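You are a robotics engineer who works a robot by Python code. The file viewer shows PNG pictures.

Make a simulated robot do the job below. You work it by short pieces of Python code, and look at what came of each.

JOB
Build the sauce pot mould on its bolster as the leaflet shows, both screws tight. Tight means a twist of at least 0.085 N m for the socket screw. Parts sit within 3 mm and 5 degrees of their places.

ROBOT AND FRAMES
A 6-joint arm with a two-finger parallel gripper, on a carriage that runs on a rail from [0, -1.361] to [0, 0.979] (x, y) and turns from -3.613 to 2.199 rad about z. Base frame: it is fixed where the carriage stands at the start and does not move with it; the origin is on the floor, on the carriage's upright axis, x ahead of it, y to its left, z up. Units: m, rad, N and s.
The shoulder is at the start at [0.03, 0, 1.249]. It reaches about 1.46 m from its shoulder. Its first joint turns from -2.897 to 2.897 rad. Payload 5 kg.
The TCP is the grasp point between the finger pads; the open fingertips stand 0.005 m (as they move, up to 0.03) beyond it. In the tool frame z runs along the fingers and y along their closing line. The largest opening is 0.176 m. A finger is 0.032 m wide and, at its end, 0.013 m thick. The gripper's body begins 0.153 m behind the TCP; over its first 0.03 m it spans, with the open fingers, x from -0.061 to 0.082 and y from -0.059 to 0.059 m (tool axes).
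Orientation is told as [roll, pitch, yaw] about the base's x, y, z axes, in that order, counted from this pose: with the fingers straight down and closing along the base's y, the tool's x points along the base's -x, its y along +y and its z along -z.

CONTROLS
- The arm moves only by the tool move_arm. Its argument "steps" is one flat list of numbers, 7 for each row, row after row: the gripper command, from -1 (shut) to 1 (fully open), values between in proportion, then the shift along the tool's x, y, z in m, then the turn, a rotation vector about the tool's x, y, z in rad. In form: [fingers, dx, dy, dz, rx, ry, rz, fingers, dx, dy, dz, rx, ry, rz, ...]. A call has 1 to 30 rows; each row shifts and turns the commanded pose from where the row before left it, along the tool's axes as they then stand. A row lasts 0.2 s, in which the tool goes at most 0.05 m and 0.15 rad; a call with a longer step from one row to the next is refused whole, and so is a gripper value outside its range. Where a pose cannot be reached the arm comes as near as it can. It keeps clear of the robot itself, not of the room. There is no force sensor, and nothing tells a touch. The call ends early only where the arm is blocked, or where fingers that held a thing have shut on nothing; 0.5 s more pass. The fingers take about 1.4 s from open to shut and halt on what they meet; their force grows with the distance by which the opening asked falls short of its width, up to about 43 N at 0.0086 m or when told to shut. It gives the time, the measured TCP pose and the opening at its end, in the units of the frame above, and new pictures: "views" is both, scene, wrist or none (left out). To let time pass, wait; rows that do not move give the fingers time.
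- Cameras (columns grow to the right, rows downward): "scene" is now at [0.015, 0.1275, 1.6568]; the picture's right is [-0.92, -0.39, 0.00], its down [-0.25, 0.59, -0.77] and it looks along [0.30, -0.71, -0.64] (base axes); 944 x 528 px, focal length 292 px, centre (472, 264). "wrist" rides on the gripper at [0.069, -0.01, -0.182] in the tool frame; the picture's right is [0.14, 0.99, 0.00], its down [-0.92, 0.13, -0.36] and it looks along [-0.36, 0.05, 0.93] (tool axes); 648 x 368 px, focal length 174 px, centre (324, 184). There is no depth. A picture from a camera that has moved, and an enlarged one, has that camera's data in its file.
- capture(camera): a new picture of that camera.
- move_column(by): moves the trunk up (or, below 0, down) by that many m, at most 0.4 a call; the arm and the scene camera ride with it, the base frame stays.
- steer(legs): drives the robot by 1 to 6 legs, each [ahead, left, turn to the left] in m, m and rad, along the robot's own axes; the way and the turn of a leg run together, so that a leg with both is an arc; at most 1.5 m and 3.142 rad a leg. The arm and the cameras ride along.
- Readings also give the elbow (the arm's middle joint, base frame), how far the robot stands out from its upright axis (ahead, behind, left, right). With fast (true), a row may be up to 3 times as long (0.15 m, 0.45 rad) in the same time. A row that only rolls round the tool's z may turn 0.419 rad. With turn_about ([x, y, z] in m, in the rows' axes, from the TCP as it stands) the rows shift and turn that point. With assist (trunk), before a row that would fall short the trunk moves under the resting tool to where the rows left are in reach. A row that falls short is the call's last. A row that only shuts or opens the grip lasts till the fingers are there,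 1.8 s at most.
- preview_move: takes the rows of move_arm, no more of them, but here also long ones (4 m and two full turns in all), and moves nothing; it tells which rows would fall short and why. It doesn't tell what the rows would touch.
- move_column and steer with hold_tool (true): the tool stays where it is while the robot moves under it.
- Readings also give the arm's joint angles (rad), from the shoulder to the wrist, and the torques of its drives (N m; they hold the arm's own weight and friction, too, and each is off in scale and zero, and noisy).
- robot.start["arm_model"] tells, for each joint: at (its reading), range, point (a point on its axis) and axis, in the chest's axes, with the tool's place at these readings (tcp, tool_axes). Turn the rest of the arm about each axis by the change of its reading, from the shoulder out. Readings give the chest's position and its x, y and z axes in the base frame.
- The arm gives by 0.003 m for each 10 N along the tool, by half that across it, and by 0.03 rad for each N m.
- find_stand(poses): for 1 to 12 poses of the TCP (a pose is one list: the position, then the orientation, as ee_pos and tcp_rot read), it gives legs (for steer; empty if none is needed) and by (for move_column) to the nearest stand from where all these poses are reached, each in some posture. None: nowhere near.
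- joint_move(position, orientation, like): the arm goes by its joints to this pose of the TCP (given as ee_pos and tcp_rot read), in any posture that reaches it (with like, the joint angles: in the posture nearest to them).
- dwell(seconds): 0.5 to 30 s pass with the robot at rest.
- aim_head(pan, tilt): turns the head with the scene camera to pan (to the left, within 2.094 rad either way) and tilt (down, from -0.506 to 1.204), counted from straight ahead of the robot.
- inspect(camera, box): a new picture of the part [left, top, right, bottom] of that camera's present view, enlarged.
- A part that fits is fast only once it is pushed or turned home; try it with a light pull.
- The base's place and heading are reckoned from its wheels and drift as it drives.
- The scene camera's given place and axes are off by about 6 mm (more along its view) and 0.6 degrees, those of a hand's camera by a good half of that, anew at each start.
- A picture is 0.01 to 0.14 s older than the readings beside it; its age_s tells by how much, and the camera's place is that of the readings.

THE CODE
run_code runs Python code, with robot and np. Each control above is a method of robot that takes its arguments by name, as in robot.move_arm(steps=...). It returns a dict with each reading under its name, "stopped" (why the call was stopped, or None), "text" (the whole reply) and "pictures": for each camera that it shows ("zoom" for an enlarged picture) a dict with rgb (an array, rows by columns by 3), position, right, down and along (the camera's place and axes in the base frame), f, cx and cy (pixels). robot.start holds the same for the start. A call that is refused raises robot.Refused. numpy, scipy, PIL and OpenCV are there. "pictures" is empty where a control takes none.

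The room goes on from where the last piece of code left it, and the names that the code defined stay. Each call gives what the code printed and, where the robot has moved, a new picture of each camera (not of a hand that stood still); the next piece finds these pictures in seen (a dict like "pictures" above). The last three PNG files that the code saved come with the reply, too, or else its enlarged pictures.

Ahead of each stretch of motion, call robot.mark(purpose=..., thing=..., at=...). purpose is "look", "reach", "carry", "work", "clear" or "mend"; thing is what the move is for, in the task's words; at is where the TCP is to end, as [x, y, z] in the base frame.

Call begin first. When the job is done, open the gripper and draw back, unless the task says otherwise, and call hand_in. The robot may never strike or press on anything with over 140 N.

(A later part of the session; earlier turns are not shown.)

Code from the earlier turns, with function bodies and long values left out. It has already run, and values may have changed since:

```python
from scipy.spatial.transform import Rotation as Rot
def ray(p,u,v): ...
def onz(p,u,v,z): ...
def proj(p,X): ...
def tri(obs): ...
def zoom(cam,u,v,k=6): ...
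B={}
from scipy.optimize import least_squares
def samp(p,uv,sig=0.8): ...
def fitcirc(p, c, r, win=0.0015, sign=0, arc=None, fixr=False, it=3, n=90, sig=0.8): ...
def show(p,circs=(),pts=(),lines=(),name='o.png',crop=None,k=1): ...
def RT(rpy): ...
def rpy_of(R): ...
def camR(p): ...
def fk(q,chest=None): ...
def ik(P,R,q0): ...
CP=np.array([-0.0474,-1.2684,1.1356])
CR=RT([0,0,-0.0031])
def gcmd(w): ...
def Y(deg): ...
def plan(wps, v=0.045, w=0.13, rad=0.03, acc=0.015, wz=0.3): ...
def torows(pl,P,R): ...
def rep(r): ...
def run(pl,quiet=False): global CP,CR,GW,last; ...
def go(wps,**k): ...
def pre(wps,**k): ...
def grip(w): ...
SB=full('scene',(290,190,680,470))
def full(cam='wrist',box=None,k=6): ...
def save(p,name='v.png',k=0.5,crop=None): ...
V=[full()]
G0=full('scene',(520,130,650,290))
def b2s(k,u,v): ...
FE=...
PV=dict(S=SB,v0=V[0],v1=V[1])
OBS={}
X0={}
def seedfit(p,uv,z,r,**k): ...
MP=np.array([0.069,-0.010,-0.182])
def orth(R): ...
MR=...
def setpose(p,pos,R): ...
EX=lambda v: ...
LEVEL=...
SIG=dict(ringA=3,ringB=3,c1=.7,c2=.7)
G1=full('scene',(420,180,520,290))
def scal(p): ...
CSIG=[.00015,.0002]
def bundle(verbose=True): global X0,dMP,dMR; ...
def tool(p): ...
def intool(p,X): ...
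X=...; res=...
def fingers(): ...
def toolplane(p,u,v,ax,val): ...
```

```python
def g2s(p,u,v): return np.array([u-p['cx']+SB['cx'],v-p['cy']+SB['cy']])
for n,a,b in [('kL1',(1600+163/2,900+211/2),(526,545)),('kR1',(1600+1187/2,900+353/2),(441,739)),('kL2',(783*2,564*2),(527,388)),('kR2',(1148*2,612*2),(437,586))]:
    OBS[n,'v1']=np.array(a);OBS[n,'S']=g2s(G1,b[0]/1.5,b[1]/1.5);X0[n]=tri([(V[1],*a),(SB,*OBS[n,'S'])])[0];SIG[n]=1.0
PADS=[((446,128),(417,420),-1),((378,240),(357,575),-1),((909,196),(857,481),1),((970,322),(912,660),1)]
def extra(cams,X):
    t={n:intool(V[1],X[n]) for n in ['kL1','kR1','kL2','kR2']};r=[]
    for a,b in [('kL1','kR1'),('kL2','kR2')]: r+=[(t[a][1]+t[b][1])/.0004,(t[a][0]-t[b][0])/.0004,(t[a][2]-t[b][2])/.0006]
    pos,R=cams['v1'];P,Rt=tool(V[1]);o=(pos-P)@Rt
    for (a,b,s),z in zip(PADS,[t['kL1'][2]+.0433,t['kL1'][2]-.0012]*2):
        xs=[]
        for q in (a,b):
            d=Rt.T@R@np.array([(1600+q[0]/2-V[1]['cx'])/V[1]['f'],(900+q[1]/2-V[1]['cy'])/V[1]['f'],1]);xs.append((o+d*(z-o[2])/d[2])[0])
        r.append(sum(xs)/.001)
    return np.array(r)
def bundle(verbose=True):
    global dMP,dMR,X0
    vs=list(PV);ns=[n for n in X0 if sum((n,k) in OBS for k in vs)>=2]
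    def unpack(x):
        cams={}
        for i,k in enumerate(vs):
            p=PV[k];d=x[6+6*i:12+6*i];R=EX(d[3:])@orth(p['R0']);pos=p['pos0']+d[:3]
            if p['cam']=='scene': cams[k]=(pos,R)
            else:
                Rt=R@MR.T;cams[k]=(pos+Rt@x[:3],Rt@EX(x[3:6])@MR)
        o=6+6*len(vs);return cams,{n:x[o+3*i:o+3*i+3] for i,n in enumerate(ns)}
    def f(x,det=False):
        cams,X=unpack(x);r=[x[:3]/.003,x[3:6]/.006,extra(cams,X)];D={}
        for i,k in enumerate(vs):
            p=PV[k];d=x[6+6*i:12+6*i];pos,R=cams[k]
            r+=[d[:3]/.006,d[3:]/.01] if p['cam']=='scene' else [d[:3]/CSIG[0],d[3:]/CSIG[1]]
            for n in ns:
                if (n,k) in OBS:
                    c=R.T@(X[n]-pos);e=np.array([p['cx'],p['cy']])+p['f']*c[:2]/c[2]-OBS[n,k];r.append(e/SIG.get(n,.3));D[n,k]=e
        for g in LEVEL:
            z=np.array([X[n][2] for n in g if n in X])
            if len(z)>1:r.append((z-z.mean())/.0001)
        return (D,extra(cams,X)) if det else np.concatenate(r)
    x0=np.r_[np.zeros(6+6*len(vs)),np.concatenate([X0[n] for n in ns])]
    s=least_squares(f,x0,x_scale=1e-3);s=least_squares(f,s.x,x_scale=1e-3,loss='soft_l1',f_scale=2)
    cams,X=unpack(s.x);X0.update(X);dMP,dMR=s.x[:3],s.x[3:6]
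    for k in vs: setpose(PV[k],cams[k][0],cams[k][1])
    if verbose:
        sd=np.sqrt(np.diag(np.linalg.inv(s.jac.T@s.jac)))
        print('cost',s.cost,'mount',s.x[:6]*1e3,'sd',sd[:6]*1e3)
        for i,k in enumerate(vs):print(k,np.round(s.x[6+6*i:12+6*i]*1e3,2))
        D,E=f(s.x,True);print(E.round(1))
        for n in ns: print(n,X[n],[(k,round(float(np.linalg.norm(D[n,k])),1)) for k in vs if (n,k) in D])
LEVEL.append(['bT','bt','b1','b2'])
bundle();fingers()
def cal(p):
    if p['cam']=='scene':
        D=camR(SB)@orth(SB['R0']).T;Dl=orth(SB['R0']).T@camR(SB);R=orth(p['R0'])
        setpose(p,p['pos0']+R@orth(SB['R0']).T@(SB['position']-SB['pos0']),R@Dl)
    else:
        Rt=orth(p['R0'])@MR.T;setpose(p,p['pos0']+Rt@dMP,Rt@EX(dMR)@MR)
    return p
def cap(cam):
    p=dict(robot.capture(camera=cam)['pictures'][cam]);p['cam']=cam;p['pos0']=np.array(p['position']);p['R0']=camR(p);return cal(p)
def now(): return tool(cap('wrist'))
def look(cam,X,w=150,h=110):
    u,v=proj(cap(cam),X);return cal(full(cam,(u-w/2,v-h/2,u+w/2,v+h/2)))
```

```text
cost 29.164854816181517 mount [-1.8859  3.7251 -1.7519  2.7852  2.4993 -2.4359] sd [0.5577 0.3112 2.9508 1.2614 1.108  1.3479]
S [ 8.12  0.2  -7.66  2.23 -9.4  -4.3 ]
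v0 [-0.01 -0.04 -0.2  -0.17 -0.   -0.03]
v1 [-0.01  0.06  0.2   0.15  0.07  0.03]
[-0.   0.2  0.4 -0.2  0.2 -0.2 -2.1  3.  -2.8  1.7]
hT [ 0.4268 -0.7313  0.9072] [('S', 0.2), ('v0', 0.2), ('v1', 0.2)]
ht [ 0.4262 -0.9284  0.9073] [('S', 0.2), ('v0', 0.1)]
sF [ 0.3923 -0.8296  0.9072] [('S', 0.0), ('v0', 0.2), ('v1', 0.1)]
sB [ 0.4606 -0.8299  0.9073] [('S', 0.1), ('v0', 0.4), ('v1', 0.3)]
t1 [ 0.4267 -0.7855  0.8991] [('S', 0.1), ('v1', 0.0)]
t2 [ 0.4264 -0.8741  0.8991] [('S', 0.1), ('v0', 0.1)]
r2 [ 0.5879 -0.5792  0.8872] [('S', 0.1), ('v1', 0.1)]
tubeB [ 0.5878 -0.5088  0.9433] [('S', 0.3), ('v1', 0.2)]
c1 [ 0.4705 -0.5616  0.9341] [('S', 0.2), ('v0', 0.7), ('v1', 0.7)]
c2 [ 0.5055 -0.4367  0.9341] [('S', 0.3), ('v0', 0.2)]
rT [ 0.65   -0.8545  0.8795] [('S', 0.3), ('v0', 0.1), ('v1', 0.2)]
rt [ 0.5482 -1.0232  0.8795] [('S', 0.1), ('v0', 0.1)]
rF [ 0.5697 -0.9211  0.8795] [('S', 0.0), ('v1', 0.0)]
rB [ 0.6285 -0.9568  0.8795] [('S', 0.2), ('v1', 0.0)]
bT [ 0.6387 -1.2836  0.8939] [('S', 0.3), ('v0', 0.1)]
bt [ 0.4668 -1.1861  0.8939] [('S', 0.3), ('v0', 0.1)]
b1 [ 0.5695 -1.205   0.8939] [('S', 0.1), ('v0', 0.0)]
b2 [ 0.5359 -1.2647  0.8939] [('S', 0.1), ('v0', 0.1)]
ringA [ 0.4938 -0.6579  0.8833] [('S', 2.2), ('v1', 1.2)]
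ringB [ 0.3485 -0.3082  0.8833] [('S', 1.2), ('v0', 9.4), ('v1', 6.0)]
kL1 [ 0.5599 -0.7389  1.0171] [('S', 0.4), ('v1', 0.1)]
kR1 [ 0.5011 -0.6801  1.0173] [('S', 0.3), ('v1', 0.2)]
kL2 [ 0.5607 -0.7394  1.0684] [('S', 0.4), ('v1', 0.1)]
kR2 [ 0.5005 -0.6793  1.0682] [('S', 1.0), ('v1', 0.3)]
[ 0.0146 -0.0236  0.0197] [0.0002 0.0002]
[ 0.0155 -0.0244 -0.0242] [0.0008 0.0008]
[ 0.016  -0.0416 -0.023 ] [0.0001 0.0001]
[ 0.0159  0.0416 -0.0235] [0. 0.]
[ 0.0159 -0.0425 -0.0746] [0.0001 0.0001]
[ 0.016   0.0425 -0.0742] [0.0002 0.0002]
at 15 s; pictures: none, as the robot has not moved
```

```python
robot.mark(purpose='reach',thing='brass tube',at=[0.588,-0.509,0.94])
go([((0.588,-0.509,0.98),Y(90),0.032)])
V.append(cal(full()));save(V[2])
P,R=now();print((P-CP)*1e3,Rot.from_matrix(R@CR.T).as_rotvec())
G2=look('scene',CP,130,150);save(G2,'g.png',1.3)
```

```text
t 17.0 cmd [ 0.588 -0.509  0.98 ] ee-cmd mm [-0.3  0.2 -0.3] rot err [-0.006 -0.003  0.002] w 0.0317 stop None 
   q [-0.202, 0.339, 0.0, 2.182, -0.012, 0.621, -1.363] tq [-0.28, -39.99, 6.6, -13.25, -0.88, 0.17, 0.13] chest 1.0705
[-1.1649  2.0529 -0.5699] [-0.0084  0.0001  0.0021]
at 17 s; pictures: scene, wrist, v.png, g.png
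```

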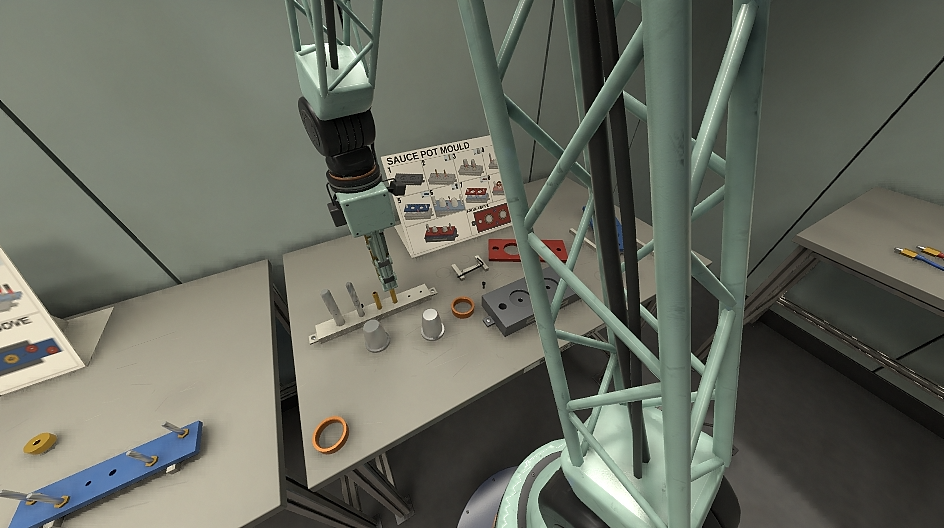

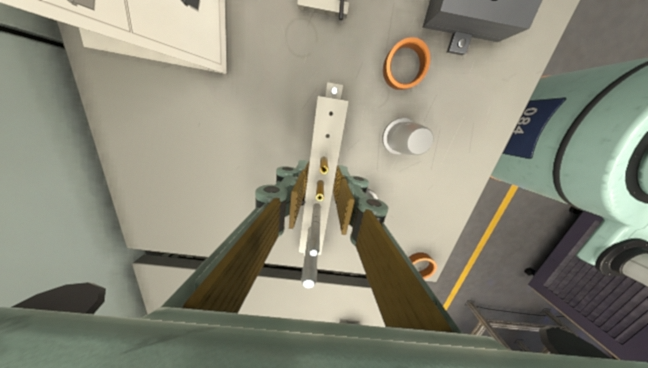

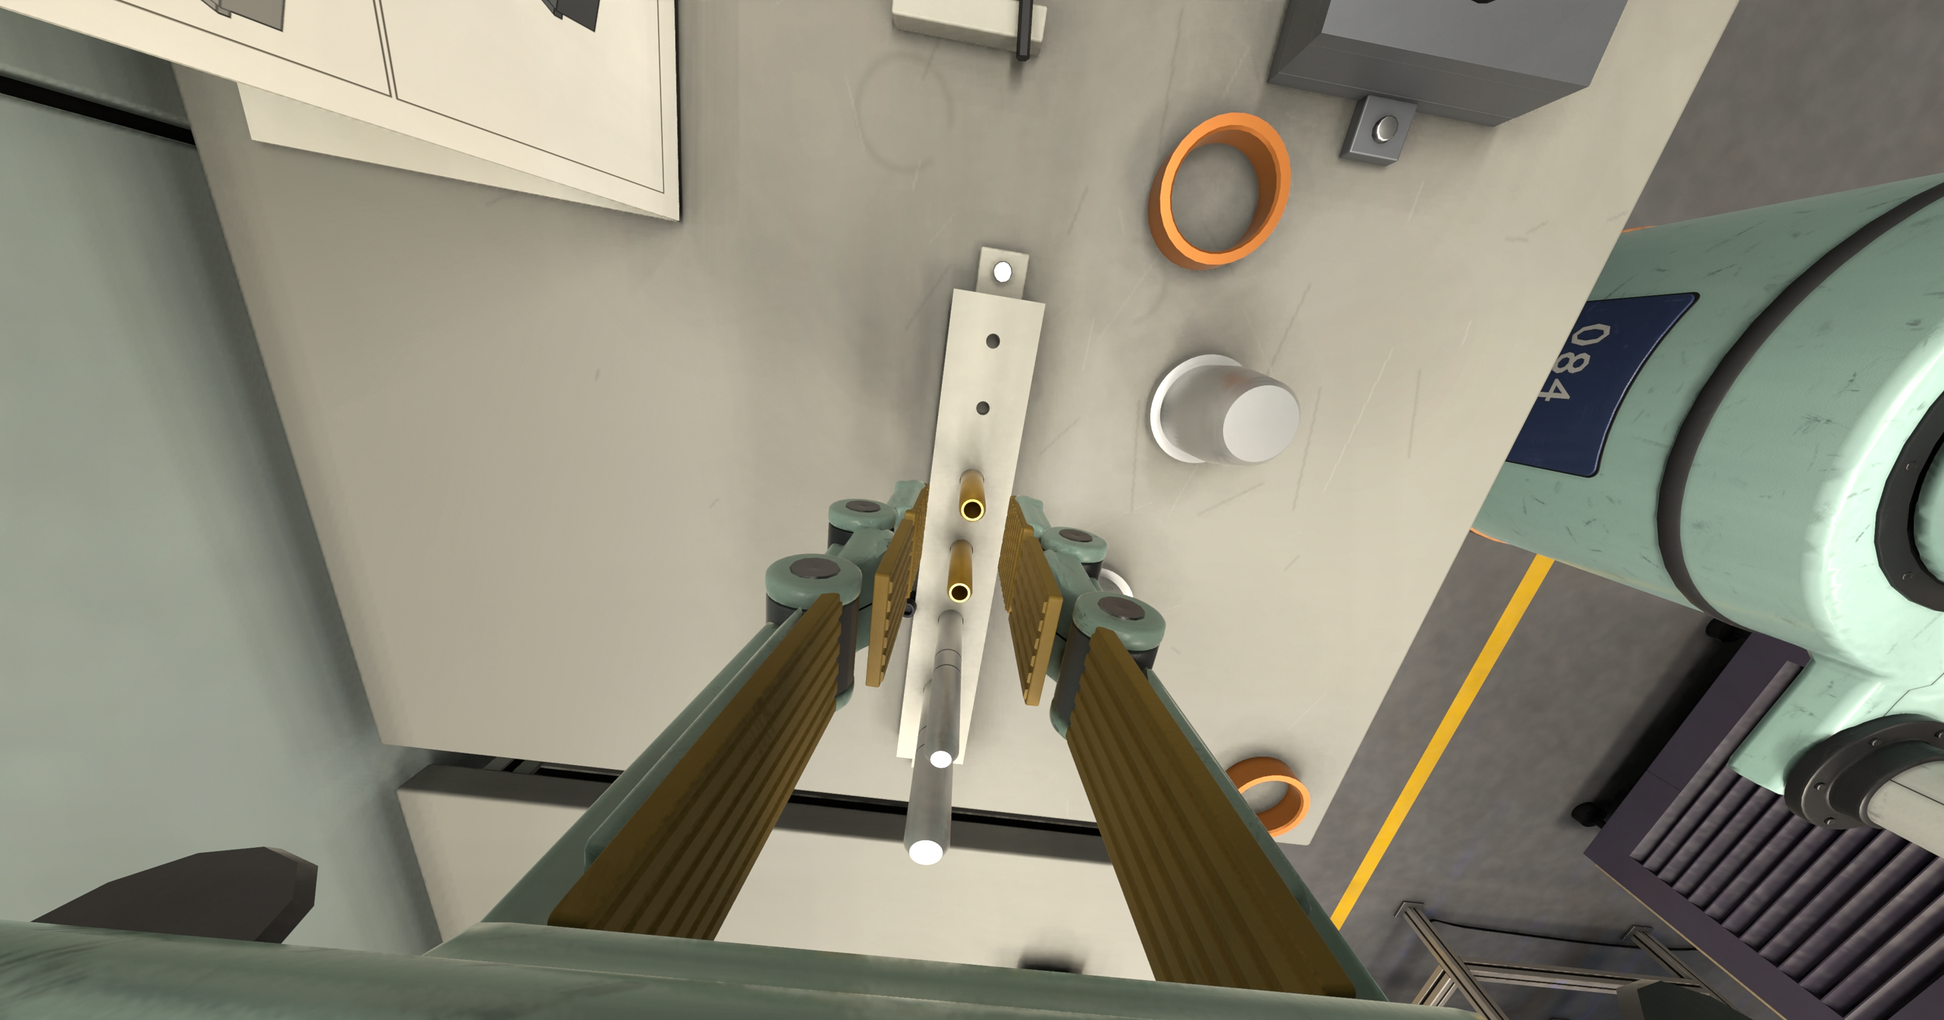

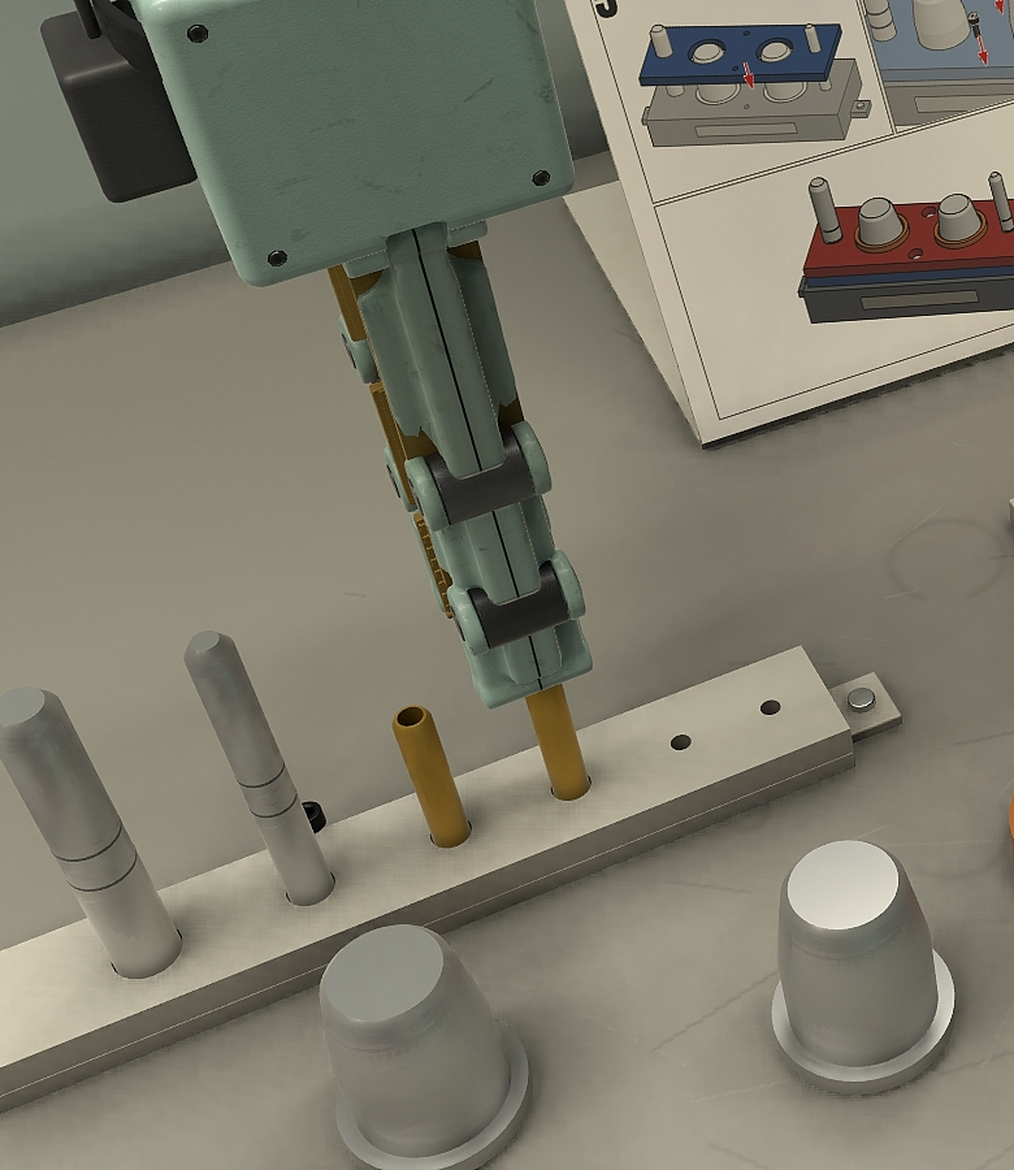

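```python
PV['v2']=V[2]
RAD={n:v[0] for n,v in FE.items()}
RAD.update(c1=.0165,c2=.0165,r1=.0035,tubeA=.0038,pT=.0072,pt=.0044)
def addobs(n,k,uv=None,z=None,**kw):
    p=PV[k]
    if uv is None: uv=proj(p,X0[n])
    c,rr,e=seedfit(p,uv,X0[n][2] if z is None else z,RAD[n],**kw);OBS[n,k]=proj(p,c)
    if n not in X0:X0[n]=c
    print(n,k,c,'r%.2f e%.2f d%.1f'%(rr*1e3,e*1e3,np.linalg.norm(OBS[n,k]-uv)))
addobs('r1','S',b2s('rack',694,169.5),.8872);addobs('tubeA','S',b2s('rack',486.5,150),.9433)
addobs('pT','S',b2s('rack',185.5,141.5),1.0);addobs('pt','S',b2s('rack',329,92.5),1.0)
for n,uv in dict(r2=(993,341),r1=(983,408),tubeB=(972.5,509),tubeA=(959.5,592),pt=(941,759),pT=(926,852),c1=(1261,424)).items(): addobs(n,'v2',np.array(uv)*2)
SIG.update(pT=.7,pt=.7)
# corners
for n,s,a,b in [('rc',b2s('key',201,227),(976,657),(954,289))]:
    OBS[n,'S']=s;OBS[n,'v1']=np.array(a)*2.;OBS[n,'v2']=np.array(b)*2.;X0[n]=np.array([.6,-.6,.887]);SIG[n]=1.5
for k in list(OBS):
    if k[0].startswith('ring'): del OBS[k]
bundle()
```

```text
r1 S [ 0.5787 -0.546   0.8872] r4.35 e0.28 d1.9
tubeA S [ 0.5801 -0.4666  0.9433] r4.22 e0.13 d4.9
pT S [ 0.5779 -0.372   1.    ] r7.47 e0.28 d1.2
pt S [ 0.5788 -0.4217  1.    ] r5.52 e0.32 d1.4
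r2 v2 [ 0.5844 -0.5796  0.8872] r3.40 e0.02 d0.4
r1 v2 [ 0.5845 -0.5475  0.8872] r3.38 e0.02 d0.5
tubeB v2 [ 0.5843 -0.5092  0.9433] r3.77 e0.02 d2.4
tubeA v2 [ 0.5845 -0.4689  0.9433] r3.73 e0.03 d1.9
pt v2 [ 0.5843 -0.4229  1.    ] r4.21 e0.02 d1.1
pT v2 [ 0.5845 -0.3723  1.    ] r7.22 e0.04 d1.4
c1 v2 [ 0.4669 -0.5621  0.9341] r16.04 e0.04 d1.2
cost 314.545661647676 mount [-3.4924  1.3568 -0.9508 -3.5511  6.4057 -9.0935] sd [0.5248 0.3421 2.7647 1.3416 1.0779 1.429 ]
S [ 9.14 -7.2  -3.81  9.18 -4.48  2.36]
v0 [ 0.15 -0.03 -0.03 -0.02 -0.11 -0.31]
v1 [-1.59  0.12  0.22  0.07  0.19  0.18]
v2 [ 0.28  0.02 -0.16 -0.03 -0.11  0.09]
[ 0.4 -0.7  0.8 -0.7 -0.2 -0.7 -0.6  4.5 -0.8  3.5]
hT [ 0.4262 -0.7319  0.9082] [('S', 0.3), ('v0', 0.5), ('v1', 0.3)]
ht [ 0.4267 -0.9281  0.908 ] [('S', 0.3), ('v0', 0.1)]
sF [ 0.3925 -0.8301  0.9081] [('S', 0.2), ('v0', 0.0), ('v1', 0.1)]
sB [ 0.4605 -0.8298  0.908 ] [('S', 0.1), ('v0', 0.3), ('v1', 0.2)]
t1 [ 0.4264 -0.7859  0.9   ] [('S', 0.2), ('v1', 0.1)]
t2 [ 0.4265 -0.8741  0.8999] [('S', 0.1), ('v0', 0.1)]
r2 [ 0.5855 -0.5791  0.887 ] [('S', 3.2), ('v1', 0.1), ('v2', 0.5)]
tubeB [ 0.5854 -0.5086  0.9426] [('S', 5.4), ('v1', 0.3), ('v2', 1.1)]
c1 [ 0.4691 -0.5625  0.9356] [('S', 0.8), ('v0', 0.4), ('v1', 3.2), ('v2', 0.9)]
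c2 [ 0.5034 -0.4374  0.9356] [('S', 1.1), ('v0', 0.7)]
rT [ 0.649  -0.8529  0.8791] [('S', 0.5), ('v0', 0.3), ('v1', 0.0)]
rt [ 0.5485 -1.0215  0.8791] [('S', 0.0), ('v0', 0.0)]
rF [ 0.5697 -0.92    0.8791] [('S', 0.3), ('v1', 0.1)]
rB [ 0.6282 -0.9548  0.8791] [('S', 0.3), ('v1', 0.1)]
bT [ 0.64   -1.2797  0.8918] [('S', 0.2), ('v0', 0.1)]
bt [ 0.4691 -1.1852  0.8918] [('S', 0.1), ('v0', 0.0)]
b1 [ 0.5713 -1.2027  0.8918] [('S', 0.1), ('v0', 0.0)]
b2 [ 0.5381 -1.2623  0.8918] [('S', 0.2), ('v0', 0.1)]
kL1 [ 0.5592 -0.7389  1.0177] [('S', 0.6), ('v1', 0.5)]
kR1 [ 0.5007 -0.681   1.0181] [('S', 0.7), ('v1', 0.4)]
kL2 [ 0.5597 -0.7395  1.0696] [('S', 0.2), ('v1', 0.2)]
kR2 [ 0.5005 -0.6806  1.0691] [('S', 1.3), ('v1', 0.4)]
r1 [ 0.5851 -0.5471  0.8867] [('S', 11.5), ('v2', 0.5)]
tubeA [ 0.585  -0.4681  0.942 ] [('S', 7.7), ('v2', 0.5)]
pT [ 0.5845 -0.3692  0.9963] [('S', 8.5), ('v2', 1.2)]
pt [ 0.5847 -0.4202  0.9963] [('S', 6.1), ('v2', 0.9)]
rc [ 0.6074 -0.5994  0.8813] [('S', 5.5), ('v1', 3.3), ('v2', 1.3)]
at 17 s; pictures: none, as the robot has not moved
```

```python
def b2s(k,u,v):
    p=B[k];s=SB['f']/p['f'];return np.array([(u-p['cx'])*s+SB['cx'],(v-p['cy'])*s+SB['cy']])
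addobs('r1','S',b2s('rack',694,169.5),.8872);addobs('tubeA','S',b2s('rack',486.5,150),.9433)
addobs('pT','S',b2s('rack',185.5,141.5),1.0);addobs('pt','S',b2s('rack',329,92.5),1.0)
OBS['rc','S']=b2s('key',201,227)
bundle()
```

```text
r1 S [ 0.5873 -0.547   0.8872] r3.42 e0.06 d0.3
tubeA S [ 0.5877 -0.4689  0.9433] r3.89 e0.06 d0.3
pT S [ 0.5886 -0.3734  1.    ] r7.03 e0.07 d0.5
pt S [ 0.5886 -0.4238  1.    ] r4.05 e0.07 d0.5
cost 50.14615775221657 mount [-1.9758  2.1162 -1.671   1.4656  3.1591 -7.9635] sd [0.4581 0.327  2.9323 1.1009 0.8617 1.393 ]
S [ 7.38 -3.9  -7.5   3.01 -8.19  1.14]
v0 [ 0.14 -0.09 -0.15 -0.16 -0.07 -0.05]
v1 [-1.38  0.26  0.29  0.21  0.21  0.07]
v2 [ 0.33 -0.02 -0.07 -0.02 -0.1  -0.01]
[-0.  -0.8  0.8 -0.2 -0.6 -0.4 -0.6  4.5 -0.7  3.7]
hT [ 0.4262 -0.7325  0.9078] [('S', 0.1), ('v0', 0.3), ('v1', 0.3)]
ht [ 0.4267 -0.9292  0.9078] [('S', 0.2), ('v0', 0.1)]
sF [ 0.3923 -0.8308  0.9078] [('S', 0.1), ('v0', 0.2), ('v1', 0.1)]
sB [ 0.4605 -0.8307  0.9078] [('S', 0.1), ('v0', 0.3), ('v1', 0.2)]
t1 [ 0.4264 -0.7866  0.8996] [('S', 0.1), ('v1', 0.1)]
t2 [ 0.4266 -0.875   0.8996] [('S', 0.1), ('v0', 0.1)]
r2 [ 0.5861 -0.5798  0.8878] [('S', 0.1), ('v1', 0.2), ('v2', 0.1)]
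tubeB [ 0.5857 -0.5096  0.9439] [('S', 0.4), ('v1', 0.2), ('v2', 0.1)]
c1 [ 0.469  -0.5629  0.9349] [('S', 0.3), ('v0', 0.7), ('v1', 0.9), ('v2', 0.2)]
c2 [ 0.5031 -0.438   0.9349] [('S', 0.3), ('v0', 0.3)]
rT [ 0.6497 -0.8542  0.8798] [('S', 0.3), ('v0', 0.1), ('v1', 0.2)]
rt [ 0.5489 -1.0231  0.8798] [('S', 0.2), ('v0', 0.1)]
rF [ 0.57   -0.9212  0.8798] [('S', 0.0), ('v1', 0.0)]
rB [ 0.6288 -0.9564  0.8798] [('S', 0.2), ('v1', 0.1)]
bT [ 0.6404 -1.2821  0.8942] [('S', 0.3), ('v0', 0.1)]
bt [ 0.4685 -1.1861  0.8942] [('S', 0.2), ('v0', 0.1)]
b1 [ 0.571  -1.2042  0.8942] [('S', 0.1), ('v0', 0.0)]
b2 [ 0.5378 -1.2639  0.8942] [('S', 0.1), ('v0', 0.0)]
kL1 [ 0.5594 -0.7394  1.0171] [('S', 0.5), ('v1', 0.5)]
kR1 [ 0.5003 -0.6809  1.0174] [('S', 0.9), ('v1', 0.2)]
kL2 [ 0.56   -0.74    1.0688] [('S', 0.2), ('v1', 0.1)]
kR2 [ 0.4998 -0.6802  1.0684] [('S', 1.3), ('v1', 0.2)]
r1 [ 0.586  -0.5477  0.8878] [('S', 0.0), ('v2', 0.0)]
tubeA [ 0.5856 -0.4694  0.9439] [('S', 0.0), ('v2', 0.0)]
pT [ 0.5852 -0.3741  1.0011] [('S', 0.5), ('v2', 0.3)]
pt [ 0.5852 -0.4242  1.0011] [('S', 0.0), ('v2', 0.0)]
rc [ 0.6081 -0.6     0.8855] [('S', 3.3), ('v1', 2.7), ('v2', 0.7)]
at 17 s; pictures: none, as the robot has not moved
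```

```python
CSIG[:]=[.0006,.001]
for k in ['S','v1','v2']: OBS.pop(('rc',k),None)
bundle()
def vtool(p):
    Rt=camR(p)@(EX(dMR)@MR).T;return p['position']-Rt@(MP+dMP),Rt
def intool(p,X): P,R=vtool(p);return (np.array(X)-P)@R
def extra(cams,X):
    pos,R=cams['v1'];Rt=R@(EX(cams['dMR'])@MR).T;P=pos-Rt@(MP+cams['dMP']);o=(pos-P)@Rt
    t={n:(X[n]-P)@Rt for n in ['kL1','kR1','kL2','kR2']};r=[]
    for a,b in [('kL1','kR1'),('kL2','kR2')]: r+=[(t[a][1]+t[b][1])/.0003,(t[a][0]-t[b][0])/.0003,(t[a][2]-t[b][2])/.0006]
    for (a,b,s),z in zip(PADS,[t['kL1'][2]+.0433,t['kL1'][2]-.0012]*2):
        xs=[]
        for q in (a,b):
            d=Rt.T@R@np.array([(1600+q[0]/2-V[1]['cx'])/V[1]['f'],(900+q[1]/2-V[1]['cy'])/V[1]['f'],1]);xs.append((o+d*(z-o[2])/d[2])[0])
        r.append(sum(xs)/.002)
    return np.array(r)
def bundle(verbose=True):
    global dMP,dMR,X0
    vs=list(PV);ns=[n for n in X0 if sum((n,k) in OBS for k in vs)>=2]
    def unpack(x):
        cams={'dMP':x[:3],'dMR':x[3:6]}
        for i,k in enumerate(vs):
            p=PV[k];d=x[6+6*i:12+6*i];R=EX(d[3:])@orth(p['R0']);pos=p['pos0']+d[:3]
            if p['cam']=='scene': cams[k]=(pos,R)
            else:
                Rt=R@MR.T;cams[k]=(pos+Rt@x[:3],Rt@EX(x[3:6])@MR)
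        o=6+6*len(vs);return cams,{n:x[o+3*i:o+3*i+3] for i,n in enumerate(ns)}
    def f(x,det=False):
        cams,X=unpack(x);r=[x[:3]/.003,x[3:6]/.006,extra(cams,X)];D={}
        for i,k in enumerate(vs):
            p=PV[k];d=x[6+6*i:12+6*i];pos,R=cams[k]
            r+=[d[:3]/.006,d[3:]/.01] if p['cam']=='scene' else [d[:3]/CSIG[0],d[3:]/CSIG[1]]
            for n in ns:
                if (n,k) in OBS:
                    c=R.T@(X[n]-pos);e=np.array([p['cx'],p['cy']])+p['f']*c[:2]/c[2]-OBS[n,k];r.append(e/SIG.get(n,.3));D[n,k]=e
        for g in LEVEL:
            z=np.array([X[n][2] for n in g if n in X])
            if len(z)>1:r.append((z-z.mean())/.0001)
        return (D,extra(cams,X)) if det else np.concatenate(r)
    x0=np.r_[np.zeros(6+6*len(vs)),np.concatenate([X0[n] for n in ns])]
    s=least_squares(f,x0,x_scale=1e-3);s=least_squares(f,s.x,x_scale=1e-3,loss='soft_l1',f_scale=2)
    cams,X=unpack(s.x);X0.update(X);dMP,dMR=s.x[:3],s.x[3:6]
    for k in vs: setpose(PV[k],cams[k][0],cams[k][1])
    if verbose:
        sd=np.sqrt(np.diag(np.linalg.inv(s.jac.T@s.jac)))
        print('cost',s.cost,'mount',s.x[:6]*1e3,'sd',sd[:6]*1e3)
        for i,k in enumerate(vs):print(k,np.round(s.x[6+6*i:12+6*i]*1e3,2))
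        D,E=f(s.x,True);print(E.round(1))
        if verbose>1:
            for n in ns: print(n,X[n],[(k,round(float(np.linalg.norm(D[n,k])),1)) for k in vs if (n,k) in D])
bundle()
def pnp(p,names,verbose=True,tol=0.0003):
    cal(p);pos1,R1=p['position'].copy(),camR(p);Hh,Ww=p['rgb'].shape[:2]
    for it in range(3):
        ob={}
        for n in names:
            uv=proj(p,X0[n])
            if not(15<uv[0]<Ww-15 and 15<uv[1]<Hh-15):continue
            c=X0[n].copy()
            if it==0:
                a=np.linspace(0,2*np.pi,40,endpoint=False);e=np.stack([np.cos(a),np.sin(a),0*a],-1)
                g=np.arange(-.005,.0051,.0003);D=np.array([(x,y,0) for x in g for y in g])
                s=np.linalg.norm(samp(p,proj(p,c+D[:,None]+e*(RAD[n]+.0005)))-samp(p,proj(p,c+D[:,None]+e*(RAD[n]-.0005))),axis=-1)
                c=c+D[np.sqrt(s).mean(1).argmax()]
            try: c,rr,e,Q=fitcirc(p,c,RAD[n],win=.0009)
            except Exception: continue
            if abs(rr-RAD[n])<tol and e<.00009 and len(Q)>60: ob[n]=proj(p,c)
        def f(d):
            R=EX(d[3:])@R1;pos=pos1+d[:3];r=[d[:3]/.001,d[3:]/.001]
            for n,uv in ob.items():
                c=R.T@(X0[n]-pos);r.append((np.array([p['cx'],p['cy']])+p['f']*c[:2]/c[2]-uv)/.4)
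            return np.concatenate(r)
        s=least_squares(f,np.zeros(6),x_scale=1e-3);s=least_squares(f,s.x,x_scale=1e-3,loss='soft_l1',f_scale=3)
        setpose(p,pos1+s.x[:3],EX(s.x[3:])@R1)
    p['ob']=ob;P,R=vtool(p)
    if verbose: print('pnp',dict(zip(ob,np.round(np.linalg.norm(f(s.x)[6:].reshape(-1,2),axis=1)*.4,1).tolist())),'d',np.round(s.x*1e3,1),'| tool-cmd',np.round((P-p['CP'])*1e3,2),np.round(Rot.from_matrix(R@p['CR'].T).as_rotvec()*1e3,1))
    return P,R
for n,k in [('hT','v1'),('ht','v0'),('sF','v0'),('sB','v1'),('t1','v1'),('t2','v0'),('r1','v2'),('r2','v2'),('tubeA','v2'),('tubeB','v2'),('pt','v2'),('pT','v2'),('c1','v2'),('c2','v0'),('rT','v1'),('rt','v0'),('rF','v1'),('rB','v1'),('bT','v0'),('bt','v0'),('b1','v0'),('b2','v0')]:
    RAD[n]=fitcirc(PV[k],X0[n],RAD[n],win=.001)[1]
print({k:round(v*1e3,2) for k,v in RAD.items()})
P,R=vtool(V[2]);print('tool-cmd',(P-CP)*1e3,Rot.from_matrix(R@CR.T).as_rotvec(),intool(V[2],X0['tubeB']),X0['tubeB'])
```

```text
cost 21.29646423217379 mount [-2.1471  2.1037 -1.4297  0.1708  2.5549 -7.8095] sd [0.6714 0.5702 2.8767 1.5203 1.3834 2.3842]
S [ 7.2  -3.8  -6.51  4.4  -7.65  1.39]
v0 [-0.02  0.17 -0.43 -0.82 -0.15 -0.01]
v1 [-0.97  0.18  0.45  0.83  1.1   0.11]
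v2 [ 0.95  0.49  0.03  0.19 -0.47  0.08]
[ 0.2 -0.6  0.6 -0.5 -0.4 -0.3 -1.5  3.6 -1.8  2.6]
hT [ 0.4263 -0.7319  0.9074] [('S', 0.1), ('v0', 0.1), ('v1', 0.1)]
ht [ 0.4267 -0.9287  0.9074] [('S', 0.1), ('v0', 0.0)]
sF [ 0.3924 -0.8303  0.9074] [('S', 0.0), ('v0', 0.1), ('v1', 0.1)]
sB [ 0.4606 -0.8302  0.9074] [('S', 0.1), ('v0', 0.1), ('v1', 0.1)]
t1 [ 0.4264 -0.7861  0.8992] [('S', 0.1), ('v1', 0.0)]
t2 [ 0.4266 -0.8745  0.8992] [('S', 0.1), ('v0', 0.0)]
r2 [ 0.5864 -0.5789  0.8874] [('S', 0.1), ('v1', 0.1), ('v2', 0.0)]
tubeB [ 0.5861 -0.5087  0.9437] [('S', 0.3), ('v1', 0.1), ('v2', 0.1)]
c1 [ 0.4692 -0.562   0.9345] [('S', 0.1), ('v0', 0.3), ('v1', 0.4), ('v2', 0.1)]
c2 [ 0.5035 -0.4371  0.9345] [('S', 0.1), ('v0', 0.1)]
rT [ 0.6499 -0.8536  0.8792] [('S', 0.2), ('v0', 0.0), ('v1', 0.1)]
rt [ 0.549  -1.0226  0.8793] [('S', 0.1), ('v0', 0.1)]
rF [ 0.5701 -0.9206  0.8793] [('S', 0.1), ('v1', 0.0)]
rB [ 0.6288 -0.9557  0.8792] [('S', 0.1), ('v1', 0.0)]
bT [ 0.6403 -1.2815  0.8935] [('S', 0.1), ('v0', 0.1)]
bt [ 0.4686 -1.1855  0.8935] [('S', 0.1), ('v0', 0.0)]
b1 [ 0.5711 -1.2037  0.8935] [('S', 0.1), ('v0', 0.0)]
b2 [ 0.5378 -1.2633  0.8935] [('S', 0.1), ('v0', 0.0)]
kL1 [ 0.5597 -0.7391  1.0169] [('S', 0.4), ('v1', 0.4)]
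kR1 [ 0.5006 -0.6805  1.0172] [('S', 0.7), ('v1', 0.3)]
kL2 [ 0.5605 -0.7397  1.0685] [('S', 0.4), ('v1', 0.2)]
kR2 [ 0.5002 -0.6798  1.0682] [('S', 1.3), ('v1', 0.3)]
r1 [ 0.5863 -0.5468  0.8874] [('S', 0.1), ('v2', 0.0)]
tubeA [ 0.586  -0.4685  0.9437] [('S', 0.0), ('v2', 0.0)]
pT [ 0.5857 -0.3731  1.001 ] [('S', 0.3), ('v2', 0.2)]
pt [ 0.5857 -0.4233  1.0009] [('S', 0.1), ('v2', 0.0)]
cost 14.71965846575673 mount [-1.5494  3.2069 -1.5866  0.0602  2.3803 -6.3915] sd [0.6477 0.2892 2.917  1.4967 1.3872 2.1631]
S [ 7.91 -4.32 -7.31  4.49 -7.71  0.02]
v0 [-0.01  0.03 -0.53 -0.92 -0.12  0.01]
v1 [-0.95 -0.28  0.47  0.81  1.05  0.14]
v2 [ 0.84  0.29  0.11  0.06 -0.44  0.14]
[ 0.2 -0.4  0.5 -0.4 -0.2 -0.3 -0.6  2.1 -0.8  1.5]
{'hT': np.float64(10.09), 'ht': np.float64(7.09), 'sF': np.float64(2.99), 'sB': np.float64(3.11), 't1': np.float64(6.32), 't2': np.float64(6.25), 'r2': np.float64(3.38), 'tubeB': np.float64(3.74), 'c1': np.float64(15.97), 'c2': np.float64(16.06), 'rT': np.float64(10.41), 'rt': np.float64(7.37), 'rF': np.float64(7.96), 'rB': np.float64(7.93), 'bT': np.float64(10.33), 'bt': np.float64(7.38), 'b1': np.float64(3.36), 'b2': np.float64(3.39), 'ringA': 27.5, 'ringB': 27.5, 'r1': np.float64(3.36), 'tubeA': np.float64(3.71), 'pT': np.float64(7.14), 'pt': np.float64(4.17)}
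tool-cmd [-0.252   2.355  -0.4618] [-0.0083 -0.0003  0.0022] [0.0027 0.0028 0.0348] [ 0.585  -0.5097  0.9447]
at 17 s; pictures: none, as the robot has not moved
```

```python
def aim(P,R,Pm,Rm,gain=1.0):
    # command that brings the measured pose (Pm,Rm) to (P,R)
    return CP+(np.array(P)-Pm), EX(gain*Rot.from_matrix(R@Rm.T).as_rotvec())@CR
Pc,Rc=aim(X0['tubeB'],Y(90),P,R)
go([(Pc+[0,0,.02],Rc,0.028),(Pc,Rc,0.024)],v=0.02)
w=look('wrist',CP,330,250);P,R=pnp(w,['r1','r2','c1','pt','pT','tubeA','tubeB']);print(intool(w,X0['tubeB']));save(w,k=.6)
```

```text
t 18.0 cmd [ 0.5852 -0.512   0.9452] ee-cmd mm [ 0.5  0.1 -0.5] rot err [ 0.003 -0.002  0.003] w 0.0238 stop None 
   q [-0.185, 0.38, 0.0, 2.218, 0.024, 0.539, -1.412] tq [0.42, -39.54, 5.63, -11.07, -0.87, -0.19, 0.03] chest 1.0705
pnp {'r1': 0.1, 'r2': 0.2, 'c1': 0.2, 'pt': 0.2, 'tubeA': 0.1, 'tubeB': 0.2} d [ 0.1  1.   0.3  0.7  0.1 -0.5] | tool-cmd [ 0.01  1.43 -0.86] [3.6 1.1 4.1]
[-0.0009  0.0003 -0.0004]
at 18 s; pictures: scene, wrist, v.png
```

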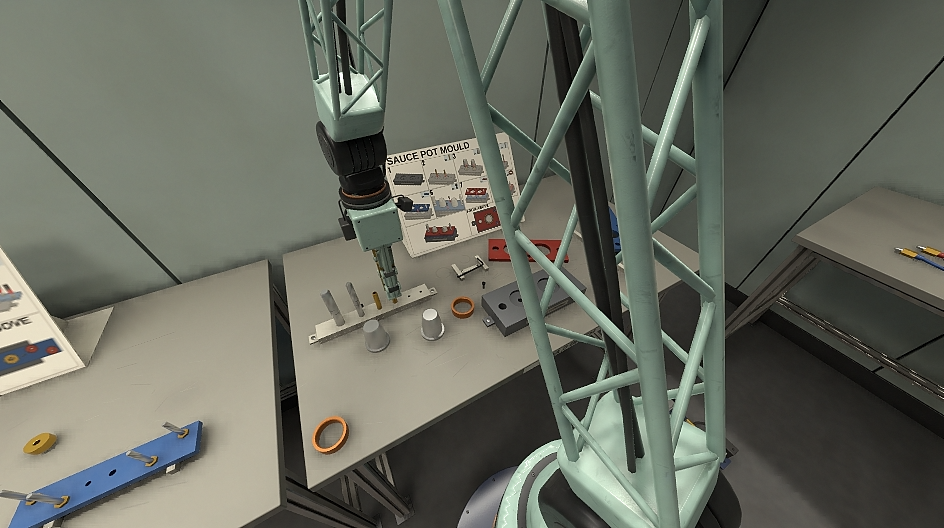

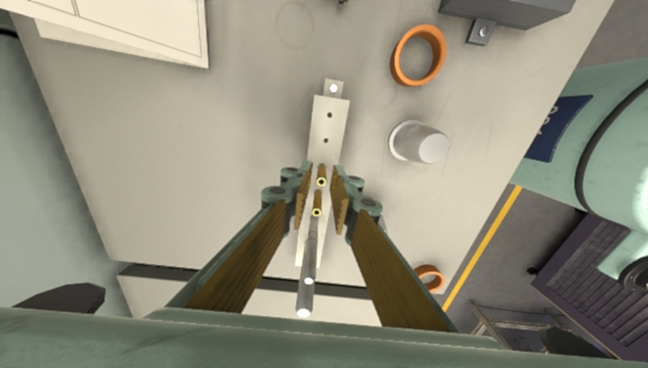

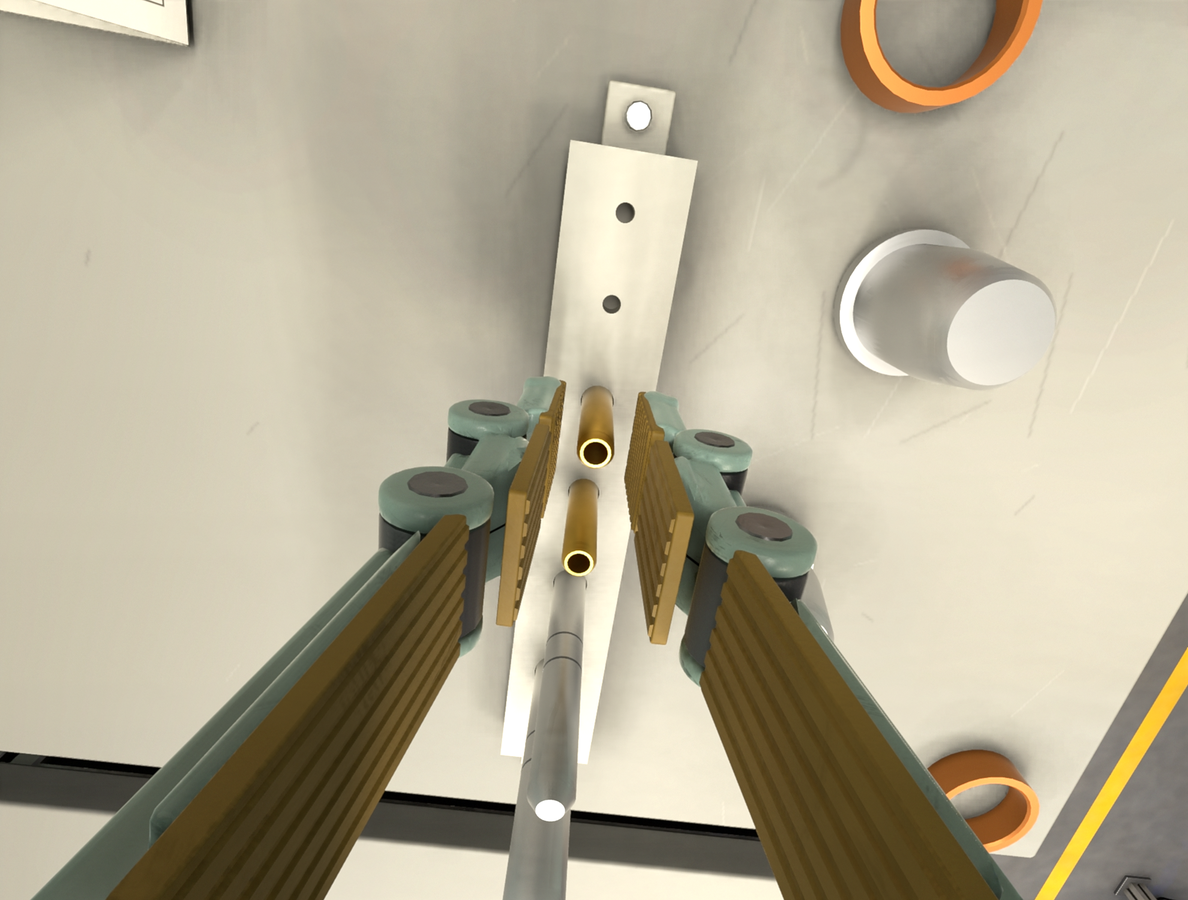

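```python
run([(CP+[0,.0005,0],Y(90),0.020),(CP+[0,.0005,0],Y(90),0.017),(CP+[0,.0005,0],Y(90),0.0)])
w=look('wrist',CP,330,250);P,R=pnp(w,['r1','r2','c1','pt','pT','tubeA']);print(intool(w,X0['tubeB']))
c,rr,e,_=fitcirc(w,X0['tubeB'],RAD['tubeB'],win=.001,sign=1);print(c,rr,e,intool(w,c))
u,v=proj(w,P);save(w,k=2,crop=(int(u-250),int(v-250),int(u+250),int(v+250)));Wg=w
```

```text
t 19.1 cmd [ 0.5852 -0.5115  0.9452] ee-cmd mm [ 0.5 -0.2 -0.6] rot err [ 0.003 -0.004  0.002] w 0.0121 stop None 
   q [-0.194, 0.38, 0.0, 2.22, 0.0, 0.538, -1.384] tq [0.13, -40.66, 6.01, -12.84, -0.71, 0.16, -0.16] chest 1.0705
pnp {'r1': 0.3, 'r2': 0.3, 'c1': 0.4, 'pt': 0.3, 'tubeA': 0.2} d [0.1 0.8 0.8 1.  0.5 0.2] | tool-cmd [ 0.21  1.1  -0.73] [-1.2 -4.1  2.4]
[-0.0008  0.0005 -0.0003]
[ 0.5854 -0.5096  0.9447] 0.003772605132948952 2.188433297828276e-05 [-0.0008  0.     -0.0003]
at 19 s; pictures: scene, wrist, v.png
```

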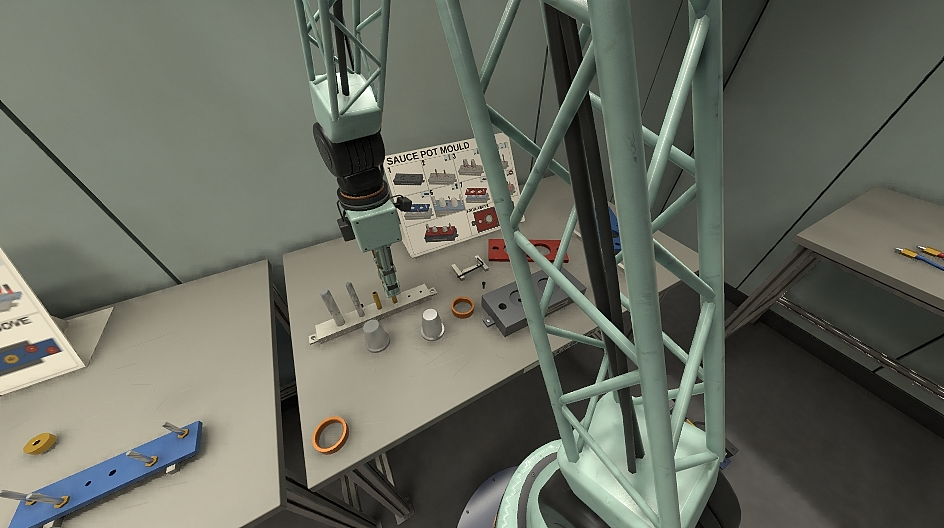

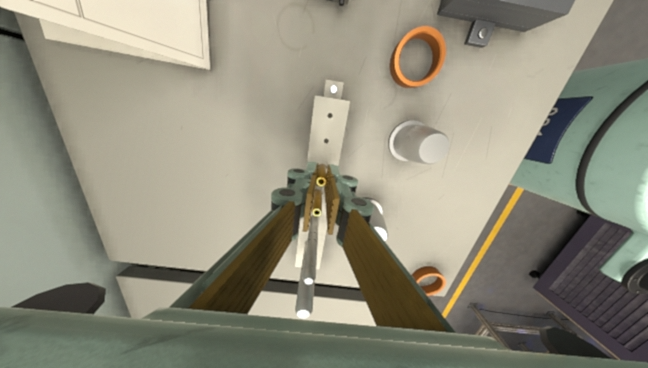

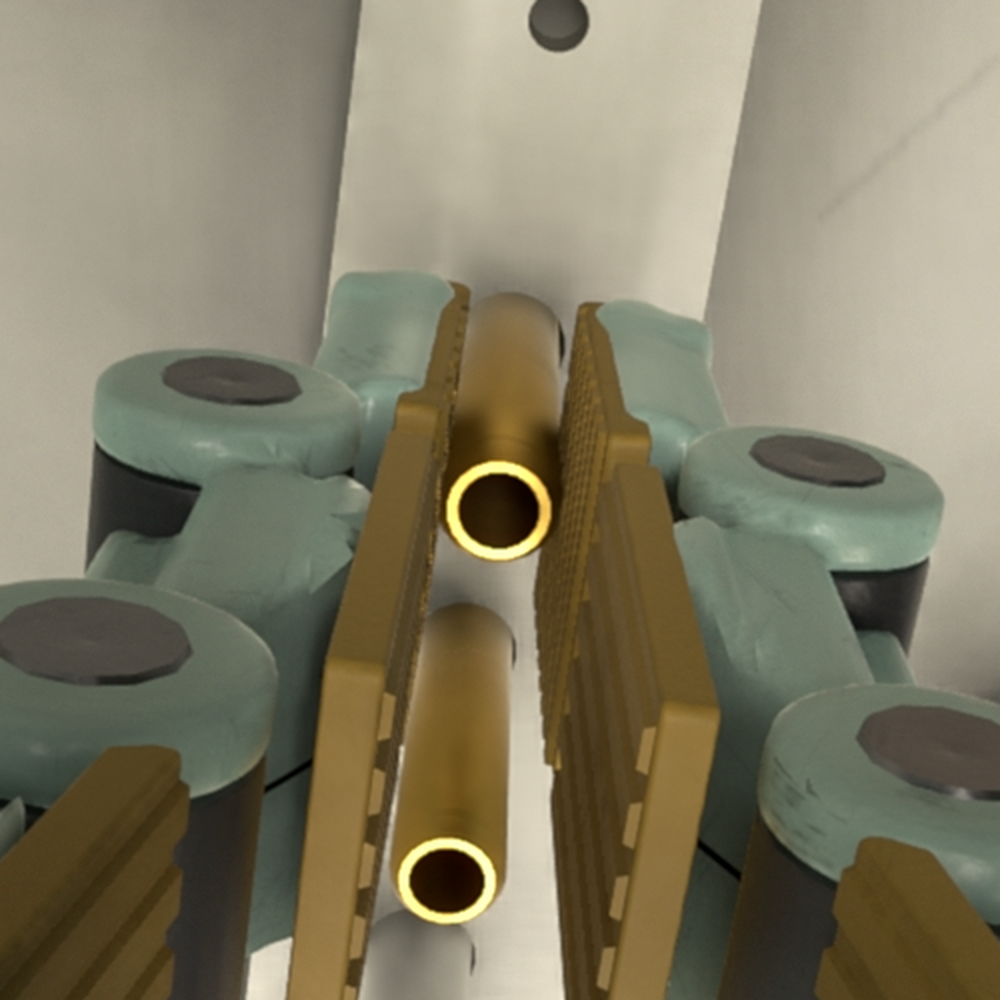

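```python
T=X0['t2']
robot.mark(purpose='carry',thing='brass tube',at=[T[0],T[1],0.955])
go([(CP+[0,0,.075],),((T[0],T[1],1.02),),((T[0],T[1],0.99),)],rad=.035)
w=cal(full());P,R=pnp(w,['ht','sF','sB','t1','hT','rT','rt','rF','rB','bt','bT','b1','b2','c1']);save(w)
s=look('scene',CP-[0,0,.06],110,88);save(s,'g.png',1.5)
```

```text
t 22.3 cmd [ 0.4255 -0.874   0.99  ] ee-cmd mm [ 0.2 -0.2 -0.1] rot err [-0.002  0.002  0.   ] w 0.0121 stop None 
   q [0.571, 0.215, 0.0, 2.363, -0.003, 0.564, -2.143] tq [0.71, -31.29, 6.49, -11.88, -0.45, 0.32, -0.35] chest 1.0705
pnp {'ht': 0.1, 't1': 0.3, 'hT': 0.2, 'rT': 0.3, 'rt': 0.5, 'rF': 0.1, 'rB': 0.4, 'c1': 0.6} d [ 1.1  0.2  1.3  4.  -1.3  0.6] | tool-cmd [0.71 0.17 0.52] [-0.2  1.5  2.3]
at 22 s; pictures: scene, wrist, v.png, g.png
```

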